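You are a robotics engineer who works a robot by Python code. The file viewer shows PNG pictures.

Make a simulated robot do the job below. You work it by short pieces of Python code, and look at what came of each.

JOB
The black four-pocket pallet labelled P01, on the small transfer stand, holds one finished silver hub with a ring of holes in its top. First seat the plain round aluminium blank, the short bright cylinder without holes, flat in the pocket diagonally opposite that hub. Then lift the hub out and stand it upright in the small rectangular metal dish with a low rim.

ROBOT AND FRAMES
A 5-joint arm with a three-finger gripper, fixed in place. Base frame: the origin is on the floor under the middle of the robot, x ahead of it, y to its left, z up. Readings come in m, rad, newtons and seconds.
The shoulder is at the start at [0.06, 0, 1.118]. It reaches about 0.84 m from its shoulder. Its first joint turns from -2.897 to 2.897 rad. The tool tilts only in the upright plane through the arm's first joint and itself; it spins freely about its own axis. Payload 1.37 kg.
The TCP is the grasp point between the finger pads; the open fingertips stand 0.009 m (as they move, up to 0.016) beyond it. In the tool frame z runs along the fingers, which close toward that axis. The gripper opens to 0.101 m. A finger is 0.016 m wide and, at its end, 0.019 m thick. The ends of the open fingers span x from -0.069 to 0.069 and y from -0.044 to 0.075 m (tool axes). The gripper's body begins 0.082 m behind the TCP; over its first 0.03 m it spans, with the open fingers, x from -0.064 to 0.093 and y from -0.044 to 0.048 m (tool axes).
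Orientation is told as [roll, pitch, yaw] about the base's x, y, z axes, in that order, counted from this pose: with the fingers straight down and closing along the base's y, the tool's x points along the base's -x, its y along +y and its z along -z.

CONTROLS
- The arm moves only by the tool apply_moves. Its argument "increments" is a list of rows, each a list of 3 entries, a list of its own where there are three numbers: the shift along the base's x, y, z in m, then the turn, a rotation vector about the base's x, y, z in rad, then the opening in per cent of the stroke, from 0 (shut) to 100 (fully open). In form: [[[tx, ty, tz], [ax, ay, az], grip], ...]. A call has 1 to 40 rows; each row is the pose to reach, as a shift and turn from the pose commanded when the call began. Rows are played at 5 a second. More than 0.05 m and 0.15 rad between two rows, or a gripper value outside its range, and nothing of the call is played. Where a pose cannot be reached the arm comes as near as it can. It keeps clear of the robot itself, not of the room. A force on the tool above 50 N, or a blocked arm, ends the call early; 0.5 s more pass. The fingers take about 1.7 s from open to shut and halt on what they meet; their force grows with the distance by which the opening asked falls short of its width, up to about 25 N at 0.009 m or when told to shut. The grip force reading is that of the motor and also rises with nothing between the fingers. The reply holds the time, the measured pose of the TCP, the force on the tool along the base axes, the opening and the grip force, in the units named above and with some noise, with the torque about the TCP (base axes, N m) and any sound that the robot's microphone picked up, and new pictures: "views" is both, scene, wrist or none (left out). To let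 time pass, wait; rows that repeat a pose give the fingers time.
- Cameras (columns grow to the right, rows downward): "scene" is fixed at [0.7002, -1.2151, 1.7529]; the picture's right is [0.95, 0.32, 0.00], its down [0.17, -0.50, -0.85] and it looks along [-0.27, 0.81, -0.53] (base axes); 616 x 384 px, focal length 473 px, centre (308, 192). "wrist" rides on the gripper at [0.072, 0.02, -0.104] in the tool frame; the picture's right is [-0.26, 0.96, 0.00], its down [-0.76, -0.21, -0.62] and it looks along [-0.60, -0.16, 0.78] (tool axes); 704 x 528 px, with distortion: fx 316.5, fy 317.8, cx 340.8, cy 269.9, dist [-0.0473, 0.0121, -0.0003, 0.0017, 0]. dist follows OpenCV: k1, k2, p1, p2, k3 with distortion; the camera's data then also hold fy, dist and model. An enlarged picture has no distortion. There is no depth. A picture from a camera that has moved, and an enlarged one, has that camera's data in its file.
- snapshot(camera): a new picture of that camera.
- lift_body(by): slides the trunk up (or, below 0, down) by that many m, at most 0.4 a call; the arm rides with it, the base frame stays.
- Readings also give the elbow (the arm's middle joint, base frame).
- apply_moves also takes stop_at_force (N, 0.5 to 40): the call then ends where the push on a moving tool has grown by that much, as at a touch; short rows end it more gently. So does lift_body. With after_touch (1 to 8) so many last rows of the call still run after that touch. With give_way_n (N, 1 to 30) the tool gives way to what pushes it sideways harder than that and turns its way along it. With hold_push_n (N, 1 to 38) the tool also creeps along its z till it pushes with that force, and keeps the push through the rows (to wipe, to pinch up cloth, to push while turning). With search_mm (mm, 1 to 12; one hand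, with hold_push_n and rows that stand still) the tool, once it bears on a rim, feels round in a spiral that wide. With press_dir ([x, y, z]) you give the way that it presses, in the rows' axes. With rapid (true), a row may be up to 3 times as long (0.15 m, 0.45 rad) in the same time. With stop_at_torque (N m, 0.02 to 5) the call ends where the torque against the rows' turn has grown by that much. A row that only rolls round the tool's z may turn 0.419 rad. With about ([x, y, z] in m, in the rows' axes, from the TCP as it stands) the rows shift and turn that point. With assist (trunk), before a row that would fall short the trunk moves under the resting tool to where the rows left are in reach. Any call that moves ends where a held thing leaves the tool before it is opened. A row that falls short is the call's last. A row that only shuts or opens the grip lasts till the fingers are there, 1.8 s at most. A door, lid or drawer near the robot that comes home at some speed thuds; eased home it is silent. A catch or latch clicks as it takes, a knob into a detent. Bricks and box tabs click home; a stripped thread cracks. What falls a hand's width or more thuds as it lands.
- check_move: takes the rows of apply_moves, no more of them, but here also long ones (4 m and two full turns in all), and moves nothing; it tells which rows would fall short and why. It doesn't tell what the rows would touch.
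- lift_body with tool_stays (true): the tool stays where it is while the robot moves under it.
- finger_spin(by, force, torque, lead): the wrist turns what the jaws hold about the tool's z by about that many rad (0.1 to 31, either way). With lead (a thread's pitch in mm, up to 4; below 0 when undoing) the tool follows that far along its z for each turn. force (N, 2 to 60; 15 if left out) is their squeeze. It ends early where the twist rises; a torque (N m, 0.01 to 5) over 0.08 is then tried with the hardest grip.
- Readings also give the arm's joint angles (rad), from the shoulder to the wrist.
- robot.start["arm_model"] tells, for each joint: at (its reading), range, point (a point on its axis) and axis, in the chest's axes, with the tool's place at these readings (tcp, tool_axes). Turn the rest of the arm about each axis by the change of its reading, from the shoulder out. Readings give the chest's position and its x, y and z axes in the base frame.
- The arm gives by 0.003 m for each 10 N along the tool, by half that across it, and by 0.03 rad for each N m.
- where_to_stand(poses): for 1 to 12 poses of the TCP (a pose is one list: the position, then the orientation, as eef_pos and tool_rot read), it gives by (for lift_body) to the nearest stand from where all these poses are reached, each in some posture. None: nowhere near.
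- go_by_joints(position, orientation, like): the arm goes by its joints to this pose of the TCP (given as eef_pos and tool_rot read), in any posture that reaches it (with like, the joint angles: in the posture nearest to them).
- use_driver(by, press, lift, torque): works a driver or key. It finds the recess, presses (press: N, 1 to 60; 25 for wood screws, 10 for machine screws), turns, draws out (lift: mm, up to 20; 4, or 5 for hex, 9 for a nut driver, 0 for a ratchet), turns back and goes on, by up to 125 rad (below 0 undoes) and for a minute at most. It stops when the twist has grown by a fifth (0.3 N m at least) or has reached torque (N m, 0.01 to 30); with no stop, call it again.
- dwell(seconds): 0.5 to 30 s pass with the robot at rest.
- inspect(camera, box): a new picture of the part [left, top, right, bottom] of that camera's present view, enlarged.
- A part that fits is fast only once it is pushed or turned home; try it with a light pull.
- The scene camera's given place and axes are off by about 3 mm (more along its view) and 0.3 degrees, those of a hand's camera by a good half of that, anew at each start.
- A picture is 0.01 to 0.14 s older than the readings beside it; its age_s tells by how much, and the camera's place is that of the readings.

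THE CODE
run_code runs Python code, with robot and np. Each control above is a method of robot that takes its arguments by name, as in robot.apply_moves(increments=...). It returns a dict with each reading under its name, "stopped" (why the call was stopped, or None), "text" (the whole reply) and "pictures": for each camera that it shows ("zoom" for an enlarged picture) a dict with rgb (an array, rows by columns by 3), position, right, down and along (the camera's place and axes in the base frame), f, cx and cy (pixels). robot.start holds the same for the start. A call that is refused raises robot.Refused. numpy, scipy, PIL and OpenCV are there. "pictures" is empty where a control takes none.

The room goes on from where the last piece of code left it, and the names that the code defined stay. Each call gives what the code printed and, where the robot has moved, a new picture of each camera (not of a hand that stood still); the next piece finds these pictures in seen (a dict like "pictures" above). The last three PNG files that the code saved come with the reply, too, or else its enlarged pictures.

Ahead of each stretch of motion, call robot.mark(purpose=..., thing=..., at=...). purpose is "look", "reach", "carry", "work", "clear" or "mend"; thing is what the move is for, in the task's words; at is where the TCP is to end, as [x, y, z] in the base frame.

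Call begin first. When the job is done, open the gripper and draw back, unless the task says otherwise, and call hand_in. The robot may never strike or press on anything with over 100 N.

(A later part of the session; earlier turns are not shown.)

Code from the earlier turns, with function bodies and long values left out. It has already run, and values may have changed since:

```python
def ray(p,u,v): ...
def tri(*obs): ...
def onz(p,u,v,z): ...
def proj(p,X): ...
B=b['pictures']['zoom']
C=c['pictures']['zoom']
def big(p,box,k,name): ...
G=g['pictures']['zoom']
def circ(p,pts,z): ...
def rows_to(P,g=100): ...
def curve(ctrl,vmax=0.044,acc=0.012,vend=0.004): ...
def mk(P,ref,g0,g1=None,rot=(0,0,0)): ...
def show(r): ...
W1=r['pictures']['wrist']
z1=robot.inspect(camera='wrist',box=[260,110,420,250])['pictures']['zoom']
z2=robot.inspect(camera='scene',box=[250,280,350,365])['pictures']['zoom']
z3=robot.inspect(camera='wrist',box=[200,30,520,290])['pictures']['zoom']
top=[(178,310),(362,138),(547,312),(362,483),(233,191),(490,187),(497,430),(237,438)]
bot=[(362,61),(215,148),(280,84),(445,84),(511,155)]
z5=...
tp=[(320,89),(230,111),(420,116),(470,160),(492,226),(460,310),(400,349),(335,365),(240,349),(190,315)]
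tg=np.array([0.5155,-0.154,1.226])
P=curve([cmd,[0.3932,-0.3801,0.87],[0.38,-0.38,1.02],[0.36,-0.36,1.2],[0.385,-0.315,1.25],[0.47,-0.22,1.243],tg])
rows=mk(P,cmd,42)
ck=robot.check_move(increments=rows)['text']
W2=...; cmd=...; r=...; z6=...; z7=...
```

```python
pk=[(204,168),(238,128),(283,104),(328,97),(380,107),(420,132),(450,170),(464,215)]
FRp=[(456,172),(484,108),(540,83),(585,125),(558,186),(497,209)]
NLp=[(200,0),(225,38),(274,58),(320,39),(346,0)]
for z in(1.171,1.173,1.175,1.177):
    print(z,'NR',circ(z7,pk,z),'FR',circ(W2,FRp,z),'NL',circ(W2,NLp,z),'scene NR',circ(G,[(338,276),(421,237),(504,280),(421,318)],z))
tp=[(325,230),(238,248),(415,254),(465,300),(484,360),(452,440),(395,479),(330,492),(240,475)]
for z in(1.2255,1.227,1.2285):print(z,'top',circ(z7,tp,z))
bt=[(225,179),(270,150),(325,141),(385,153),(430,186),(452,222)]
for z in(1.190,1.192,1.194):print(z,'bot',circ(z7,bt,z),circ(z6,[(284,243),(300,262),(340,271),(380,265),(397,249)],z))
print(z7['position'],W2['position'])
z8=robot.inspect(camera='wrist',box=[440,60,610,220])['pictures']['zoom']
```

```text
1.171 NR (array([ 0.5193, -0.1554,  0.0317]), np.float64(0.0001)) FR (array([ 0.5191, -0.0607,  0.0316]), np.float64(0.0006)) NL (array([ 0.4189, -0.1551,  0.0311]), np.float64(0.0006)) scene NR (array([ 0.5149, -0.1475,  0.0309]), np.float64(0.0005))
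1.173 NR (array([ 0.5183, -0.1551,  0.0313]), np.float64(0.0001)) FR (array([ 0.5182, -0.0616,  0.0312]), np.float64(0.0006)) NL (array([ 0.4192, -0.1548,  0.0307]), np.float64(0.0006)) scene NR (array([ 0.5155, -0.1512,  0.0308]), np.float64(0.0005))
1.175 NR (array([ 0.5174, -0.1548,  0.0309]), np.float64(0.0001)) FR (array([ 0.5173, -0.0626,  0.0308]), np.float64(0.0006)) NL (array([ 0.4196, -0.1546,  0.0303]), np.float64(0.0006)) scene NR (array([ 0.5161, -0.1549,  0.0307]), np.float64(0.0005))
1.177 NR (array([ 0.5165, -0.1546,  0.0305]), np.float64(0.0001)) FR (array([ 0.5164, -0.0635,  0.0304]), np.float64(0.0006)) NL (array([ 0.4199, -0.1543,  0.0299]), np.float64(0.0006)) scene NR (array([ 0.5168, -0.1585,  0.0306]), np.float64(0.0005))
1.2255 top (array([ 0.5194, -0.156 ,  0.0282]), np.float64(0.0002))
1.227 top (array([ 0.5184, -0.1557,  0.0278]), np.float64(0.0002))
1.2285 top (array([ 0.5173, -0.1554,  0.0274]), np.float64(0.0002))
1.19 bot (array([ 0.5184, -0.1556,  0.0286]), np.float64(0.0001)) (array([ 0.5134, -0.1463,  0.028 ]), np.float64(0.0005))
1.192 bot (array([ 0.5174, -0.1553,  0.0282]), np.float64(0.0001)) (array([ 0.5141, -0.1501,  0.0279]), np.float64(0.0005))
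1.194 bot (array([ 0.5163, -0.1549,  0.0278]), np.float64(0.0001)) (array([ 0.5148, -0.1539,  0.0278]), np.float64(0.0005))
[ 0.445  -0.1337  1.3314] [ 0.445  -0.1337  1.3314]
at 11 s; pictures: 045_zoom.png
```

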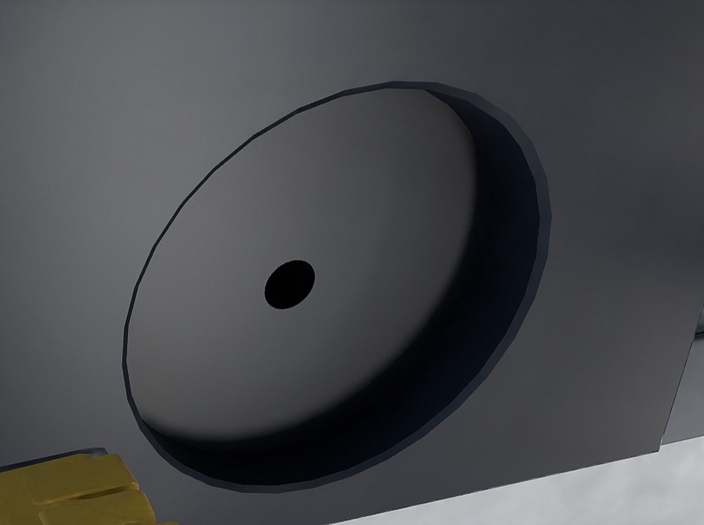

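```python
cc=circ(z8,[(122,360),(180,205),(400,81),(551,215),(490,385),(250,493),(290,110),(500,108)],1.1745);print(cc)
for z in(1.158,1.160,1.162):print(z,onz(z8,290,284,z))
dz=[0.005,0.010,0.015,0.020,0.024,0.027,0.0295,0.031,0.032,0.033,0.034,0.035,0.036]
rows=[[[0.0006,0.0004,-d_],[0,0,0],42] for d_ in dz]
r=robot.apply_moves(increments=rows,stop_at_force=5,views='both');print(r['text'])
z9=robot.inspect(camera='scene',box=[315,110,415,185])['pictures']['zoom']
z10=robot.inspect(camera='wrist',box=[230,100,470,320])['pictures']['zoom']
```

```text
(array([ 0.518 , -0.0619,  0.0314]), np.float64(0.0008))
1.158 [ 0.5186002  -0.06110945  1.158     ]
1.16 [ 0.51775129 -0.06194671  1.16      ]
1.162 [ 0.51690239 -0.06278397  1.162     ]
clock: 14.6
eef_pos: [0.5172, -0.1532, 1.1937]
tool_rot: [-0.002, -0.002, -0.002]
contact_force: [0.1, 0.2, -1.7]
torque: [-0.01, -0.02, 0.0]
opening: 0.049
grip_force: 25.0
joint angles: [0.323, 0.611, 0.0, 0.888, 0.0, 1.644, -0.323]
elbow: [0.2719, -0.0699, 1.3744]
joints allow a turn about the tool's z of: [3.316, -2.618]
trunk travel left (down, up): [-0.517, 0.073]
chest position: [0.0003, -0.0001, 1.1179]
chest axes: [[1.0, 0.0, -0.0002], [0.0, 1.0, -0.0002], [0.0002, 0.0002, 1.0]]
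stopped in row 13: the force on the tool changed by as much as was asked; the commanded pose now lies on the row's line, as far along as the tool got
at 15 s; pictures: scene, wrist, 047_zoom.png, 048_zoom.png
```

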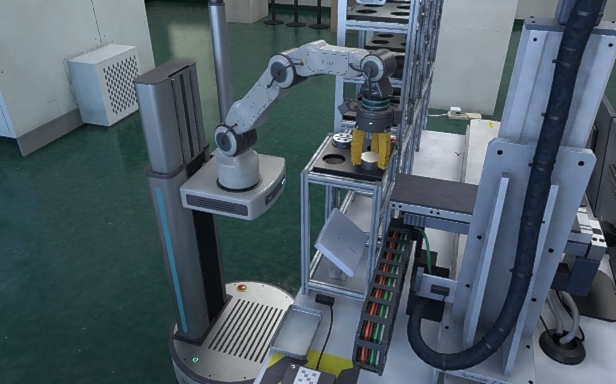

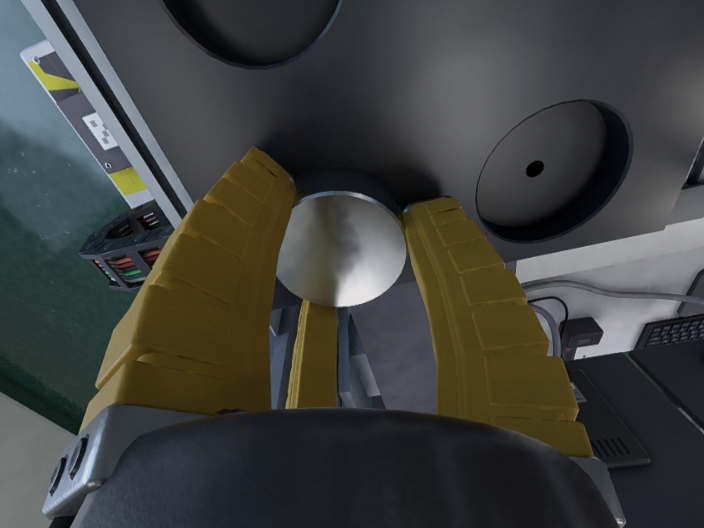

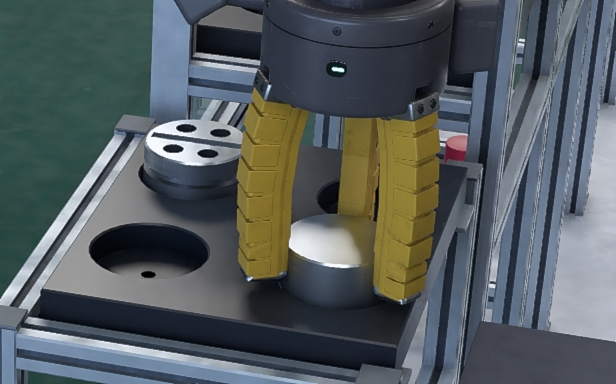

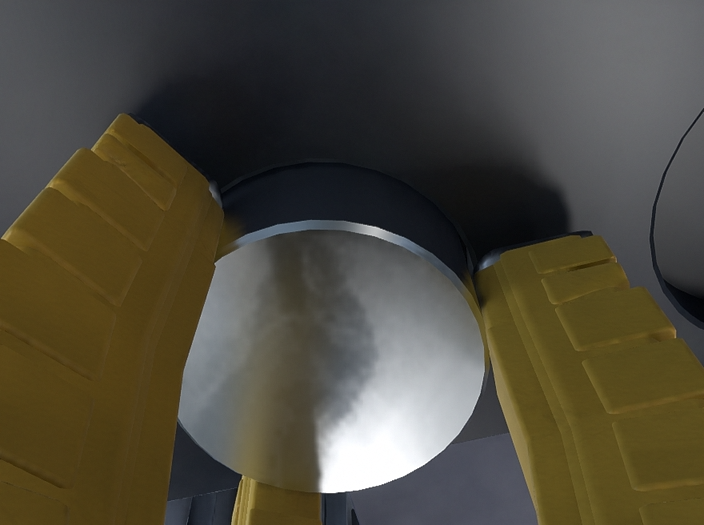

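```python
cmd=np.array([0.5161,-0.1536,1.1935])
robot.mark(purpose='clear',thing='aluminium blank',at=[0.516,-0.154,1.225])
r=robot.apply_moves(increments=[[[0,0,0],[0,0,0],76]]);show(r)
tg=np.array([0.4185,-0.0618,1.228])
P=curve([cmd,cmd+[0,0,0.02],cmd+[0,0,0.042],[0.47,-0.11,1.238],[0.43,-0.072,1.234],tg],vmax=0.03,acc=0.01,vend=0.004)
print(P.round(3).tolist())
robot.mark(purpose='reach',thing='silver hub',at=[0.4185,-0.0618,1.193])
r=robot.apply_moves(increments=mk(P,cmd,76),views='both');print(r['text']);cmd=tg.copy()
W3=r['pictures']['wrist']
z11=robot.inspect(camera='scene',box=[305,105,405,185])['pictures']['zoom']
z12=robot.inspect(camera='wrist',box=[250,110,440,290])['pictures']['zoom']
```

```text
{'stopped': None, 'clock': 15.3, 'eef_pos': [0.5164, -0.1539, 1.1942], 'tool_rot': [-0.002, -0.002, -0.002], 'contact_force': [0.6, -0.3, -0.3], 'torque': [0.03, -0.01, 0.0], 'opening': 0.0751, 'grip_force': 1.9, 'joint angles': [0.325, 0.609, 0.0, 0.888, 0.0, 1.642, -0.325], 'chest position': [0.0002, -0.0001, 1.118]}
[[0.516, -0.154, 1.2], [0.515, -0.153, 1.217], [0.502, -0.14, 1.234], [0.481, -0.12, 1.237], [0.459, -0.1, 1.236], [0.442, -0.083, 1.234], [0.429, -0.071, 1.232], [0.421, -0.064, 1.229], [0.418, -0.062, 1.228]]
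clock: 18.2
eef_pos: [0.4198, -0.0627, 1.2294]
tool_rot: [-0.002, -0.002, -0.002]
contact_force: [-0.6, 0.1, -0.6]
torque: [0.02, 0.0, -0.02]
opening: 0.0751
grip_force: 2.0
joint angles: [0.175, 0.197, 0.0, 1.426, 0.0, 1.518, -0.173]
elbow: [0.1591, -0.0176, 1.4449]
joints allow a turn about the tool's z of: [3.142, -2.793]
trunk travel left (down, up): [-0.517, 0.073]
chest position: [0.0003, -0.0004, 1.1179]
chest axes: [[1.0, 0.0, 0.0003], [0.0, 1.0, -0.0005], [-0.0003, 0.0005, 1.0]]
at 18 s; pictures: scene, wrist, 052_zoom.png, 053_zoom.png
```

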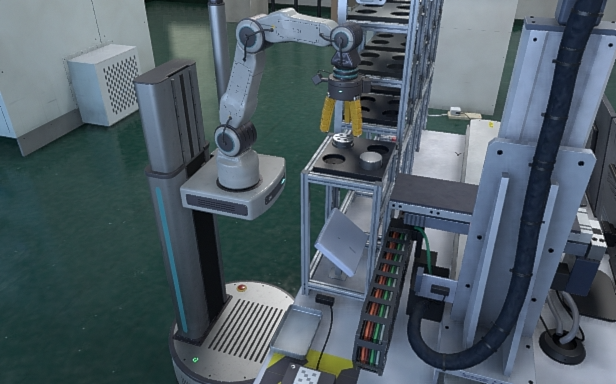

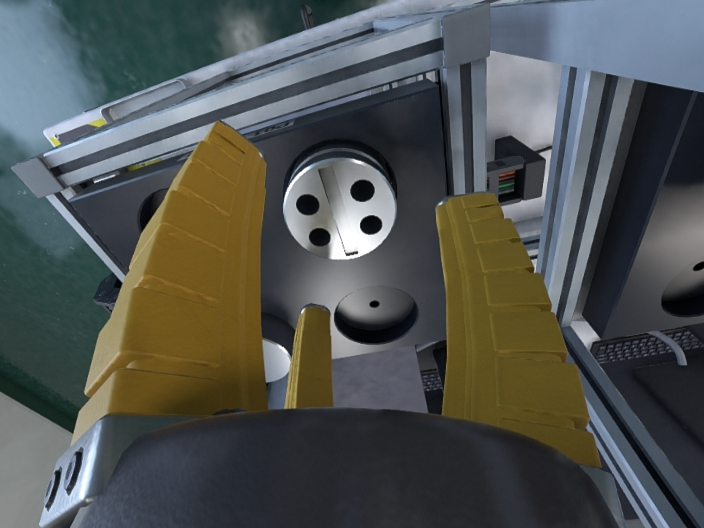

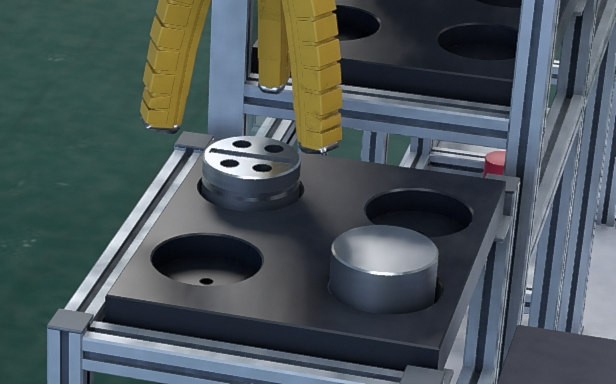

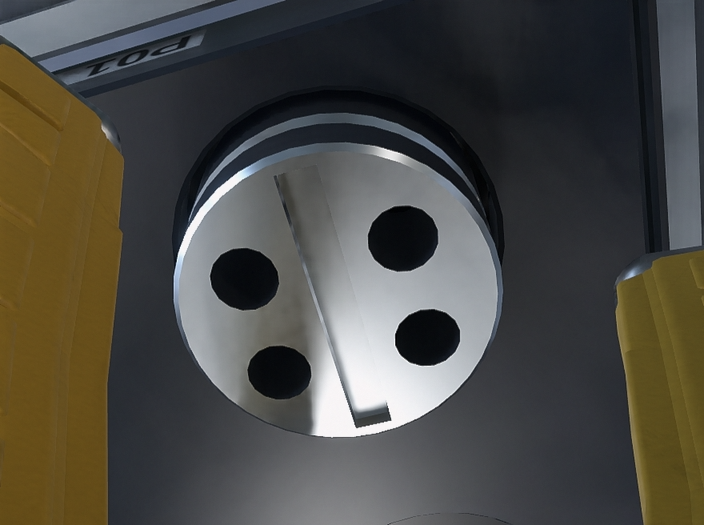

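```python
hp=[(180,290),(222,198),(335,152),(450,194),(498,285),(455,388),(342,437),(228,396)]
for z in(1.193,1.195,1.197):print(z,circ(z12,hp,z),'blank',circ(z11,[(332,249),(385,225),(437,251),(385,275)],z))
hc=circ(z12,hp,1.195)[0]
tg=np.array([hc[0]-0.0007,hc[1]+0.0005,1.193]);print(tg)
assert np.linalg.norm(tg[:2]-cmd[:2])<0.005
P=curve([cmd,[tg[0],tg[1],1.215],tg],vmax=0.015,acc=0.008,vend=0.003)
r=robot.apply_moves(increments=mk(P,cmd,76));show(r);cmd=tg.copy()
if not r['stopped'] and abs(r['contact_force'][2])<4:
    r=robot.apply_moves(increments=[[[0,0,0],[0,0,0],42]],views='both');print(r['text'])
    z13=robot.inspect(camera='scene',box=[305,105,405,185])['pictures']['zoom']
    z14=robot.inspect(camera='wrist',box=[230,100,470,320])['pictures']['zoom']
```

```text
1.193 (array([ 0.4209, -0.0641,  0.0274]), np.float64(0.0004)) blank (array([ 0.5128, -0.1479,  0.0283]), np.float64(0.0005))
1.195 (array([ 0.4199, -0.0638,  0.027 ]), np.float64(0.0004)) blank (array([ 0.5135, -0.1518,  0.0282]), np.float64(0.0005))
1.197 (array([ 0.4188, -0.0635,  0.0266]), np.float64(0.0004)) blank (array([ 0.5141, -0.1556,  0.0281]), np.float64(0.0005))
[ 0.4192 -0.0633  1.193 ]
{'stopped': None, 'clock': 19.5, 'eef_pos': [0.4198, -0.0642, 1.1927], 'tool_rot': [-0.002, -0.002, -0.002], 'contact_force': [-0.4, -0.2, -0.7], 'torque': [0.0, 0.02, -0.02], 'opening': 0.0751, 'grip_force': 1.7, 'joint angles': [0.178, 0.199, 0.0, 1.559, 0.0, 1.384, -0.176], 'chest position': [0.0003, -0.0004, 1.1179]}
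clock: 20.7
eef_pos: [0.4199, -0.0635, 1.1934]
tool_rot: [-0.002, -0.002, 0.0]
contact_force: [1.5, 0.6, 1.1]
mean force: [0.12, -0.17, 0.78]
torque: [-0.05, 0.08, 0.0]
opening: 0.0502
grip_force: 25.9
joint angles: [0.176, 0.197, 0.0, 1.557, 0.0, 1.388, -0.175]
elbow: [0.1577, -0.0192, 1.4418]
joints allow a turn about the tool's z of: [3.142, -2.793]
trunk travel left (down, up): [-0.517, 0.073]
chest position: [0.0003, -0.0003, 1.1179]
chest axes: [[1.0, 0.0, 0.0003], [0.0, 1.0, -0.0006], [-0.0003, 0.0006, 1.0]]
at 21 s; pictures: scene, wrist, 057_zoom.png, 058_zoom.png
```

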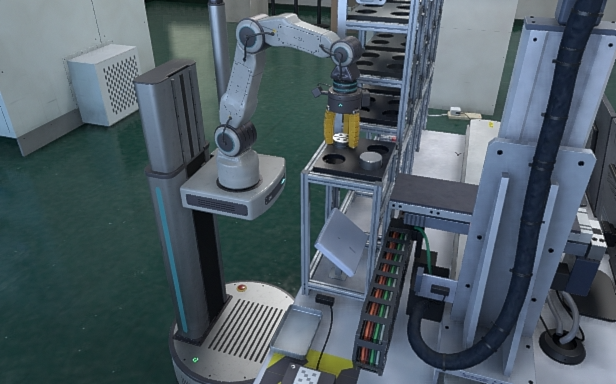

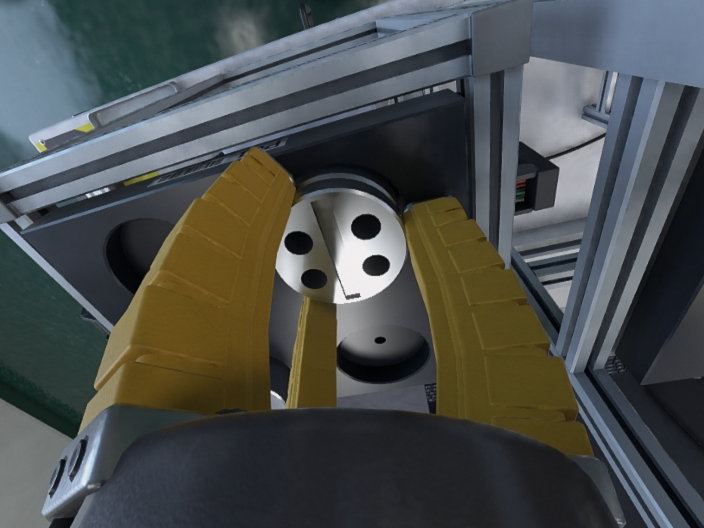

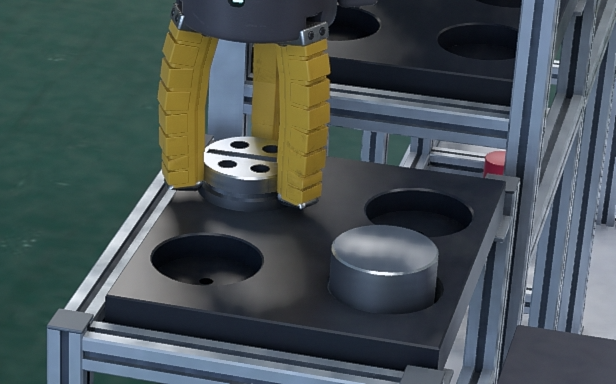

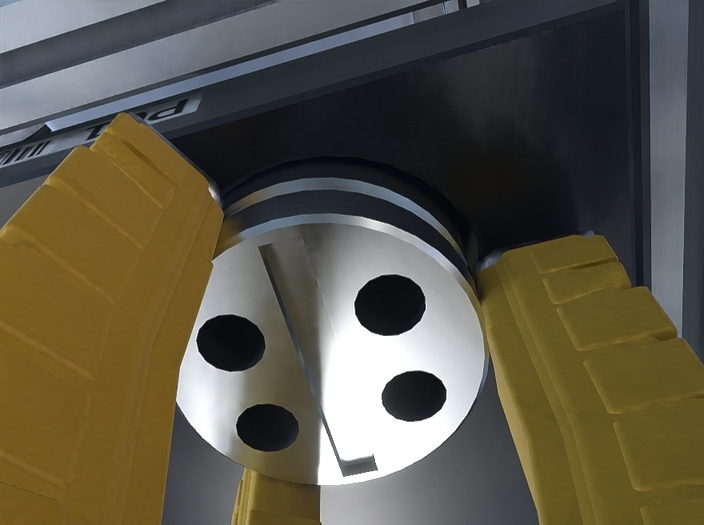

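```python
tg=np.array([0.3928,-0.3801,0.803])
P=curve([cmd,cmd+[0,0,0.02],cmd+[0,0,0.04],[0.418,-0.075,1.243],[0.40,-0.2,1.25],[0.38,-0.32,1.245],[0.368,-0.365,1.17],[0.385,-0.382,1.0],[0.3928,-0.3801,0.88],tg],acc=0.009)
print(P.round(3).tolist())
rows=mk(P,cmd,42);ck=robot.check_move(increments=rows)['text'];print(len(rows),ck)
if ck.startswith('every'):
    robot.mark(purpose='carry',thing='silver hub',at=[0.3928,-0.3801,0.787])
    r=robot.apply_moves(increments=rows,views='both');print(r['text']);cmd=tg.copy()
    z15=robot.inspect(camera='scene',box=[255,285,345,360])['pictures']['zoom']
```

```text
[[0.419, -0.063, 1.199], [0.419, -0.063, 1.215], [0.418, -0.07, 1.237], [0.414, -0.101, 1.243], [0.408, -0.142, 1.246], [0.402, -0.184, 1.248], [0.395, -0.226, 1.248], [0.389, -0.268, 1.245], [0.381, -0.308, 1.233], [0.375, -0.339, 1.206], [0.373, -0.357, 1.167], [0.374, -0.366, 1.126], [0.377, -0.372, 1.084], [0.38, -0.376, 1.042], [0.384, -0.379, 1.0], [0.387, -0.38, 0.958], [0.39, -0.38, 0.917], [0.391, -0.38, 0.883], [0.392, -0.38, 0.855], [0.393, -0.38, 0.833], [0.393, -0.38, 0.817], [0.393, -0.38, 0.807], [0.393, -0.38, 0.803]]
23 every row is in reach
clock: 26.2
eef_pos: [0.3934, -0.3797, 0.8038]
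tool_rot: [-0.002, -0.002, -0.002]
contact_force: [0.5, 0.2, -1.5]
torque: [-0.01, 0.0, 0.0]
opening: 0.0494
grip_force: 24.7
joint angles: [0.85, 1.133, 0.0, 1.374, 0.0, 0.635, -0.85]
elbow: [0.2693, -0.2428, 1.2317]
joints allow a turn about the tool's z of: [3.84, -2.094]
trunk travel left (down, up): [-0.517, 0.073]
chest position: [-0.0003, -0.0008, 1.1178]
chest axes: [[1.0, 0.0, 0.0], [0.0, 1.0, 0.0005], [0.0, -0.0005, 1.0]]
at 26 s; pictures: scene, wrist, 062_zoom.png
```

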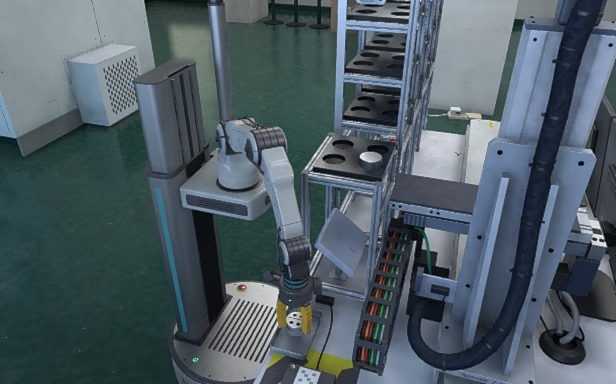

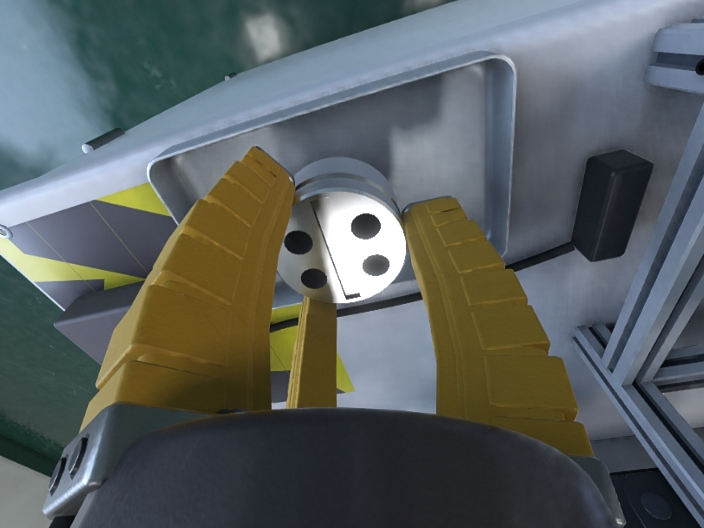

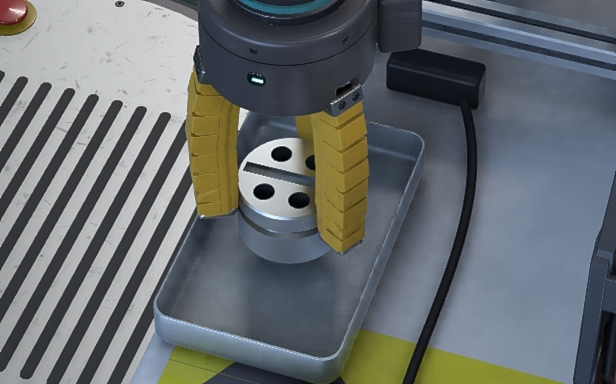

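```python
dz=[0.005,0.009,0.012,0.0145,0.016,0.017,0.018,0.019,0.020,0.021]
r=robot.apply_moves(increments=[[[0,0,-d_],[0,0,0],42] for d_ in dz],stop_at_force=4);show(r)
if r['stopped'] and abs(r['eef_pos'][2]-0.7865)<0.003:
    robot.mark(purpose='clear',thing='silver hub',at=[0.3928,-0.3801,0.92])
    r=robot.apply_moves(increments=[[[0,0,0],[0,0,0],76]]);show(r)
    P=curve([[0,0,0],[0,0,0.133]],vmax=0.035,acc=0.01)
    r=robot.apply_moves(increments=mk(P,np.zeros(3),76,100),views='both');print(r['text'])
    z16=robot.inspect(camera='scene',box=[250,290,370,380])['pictures']['zoom']
    z17=robot.inspect(camera='scene',box=[315,125,395,180])['pictures']['zoom']
```

```text
{'stopped': "stopped in row 8: the force on the tool changed by as much as was asked; the commanded pose now lies on the row's line, as far along as the tool got", 'clock': 28.4, 'eef_pos': [0.3929, -0.3802, 0.7869], 'tool_rot': [-0.002, -0.002, -0.002], 'contact_force': [-0.2, -0.3, -1.9], 'torque': [-0.01, 0.02, -0.03], 'opening': 0.0494, 'grip_force': 24.8, 'joint angles': [0.85, 1.173, 0.0, 1.353, 0.0, 0.616, -0.85], 'chest position': [-0.0003, -0.0008, 1.1178]}
{'stopped': None, 'clock': 29.1, 'eef_pos': [0.3926, -0.3797, 0.7868], 'tool_rot': [-0.002, -0.002, -0.002], 'contact_force': [-0.7, -0.6, 0.2], 'torque': [0.03, -0.01, -0.02], 'opening': 0.0755, 'grip_force': 1.9, 'joint angles': [0.85, 1.173, 0.0, 1.354, 0.0, 0.614, -0.85], 'chest position': [-0.0004, -0.0007, 1.1178]}
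clock: 31.1
eef_pos: [0.3927, -0.3805, 0.9199]
tool_rot: [-0.002, -0.004, -0.002]
contact_force: [0.0, -0.4, -0.4]
torque: [0.0, -0.02, 0.04]
opening: 0.099
grip_force: 0.1
joint angles: [0.85, 0.89, 0.0, 1.403, 0.0, 0.846, -0.85]
elbow: [0.2483, -0.2138, 1.3043]
joints allow a turn about the tool's z of: [3.84, -2.094]
trunk travel left (down, up): [-0.517, 0.073]
chest position: [-0.0005, -0.0006, 1.1178]
chest axes: [[1.0, 0.0, 0.0002], [0.0, 1.0, 0.0004], [-0.0002, -0.0004, 1.0]]
at 31 s; pictures: scene, wrist, 067_zoom.png, 068_zoom.png
```

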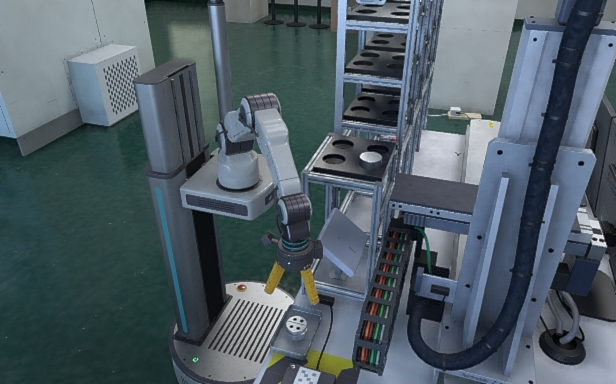

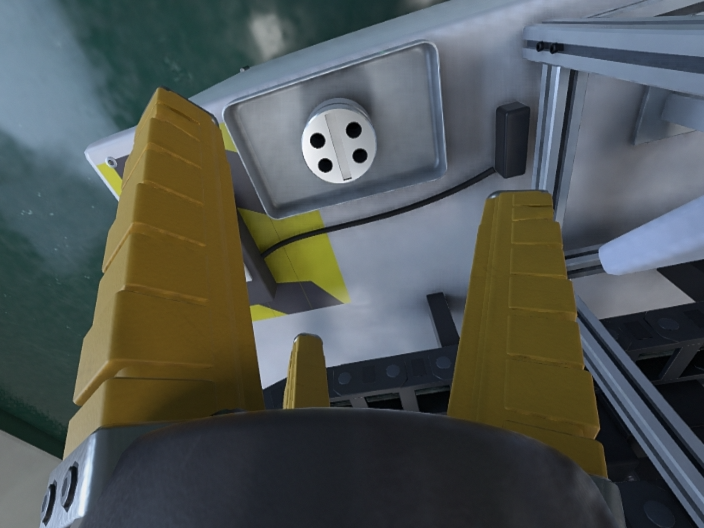

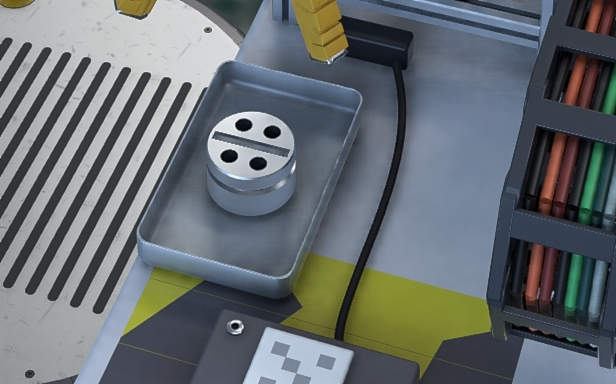

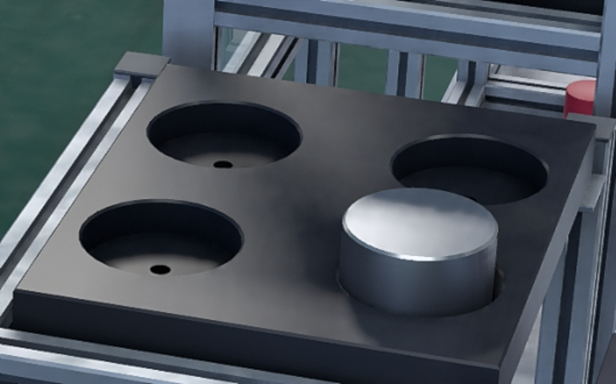

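Request:
hand_in()

```text
Handed in.
```

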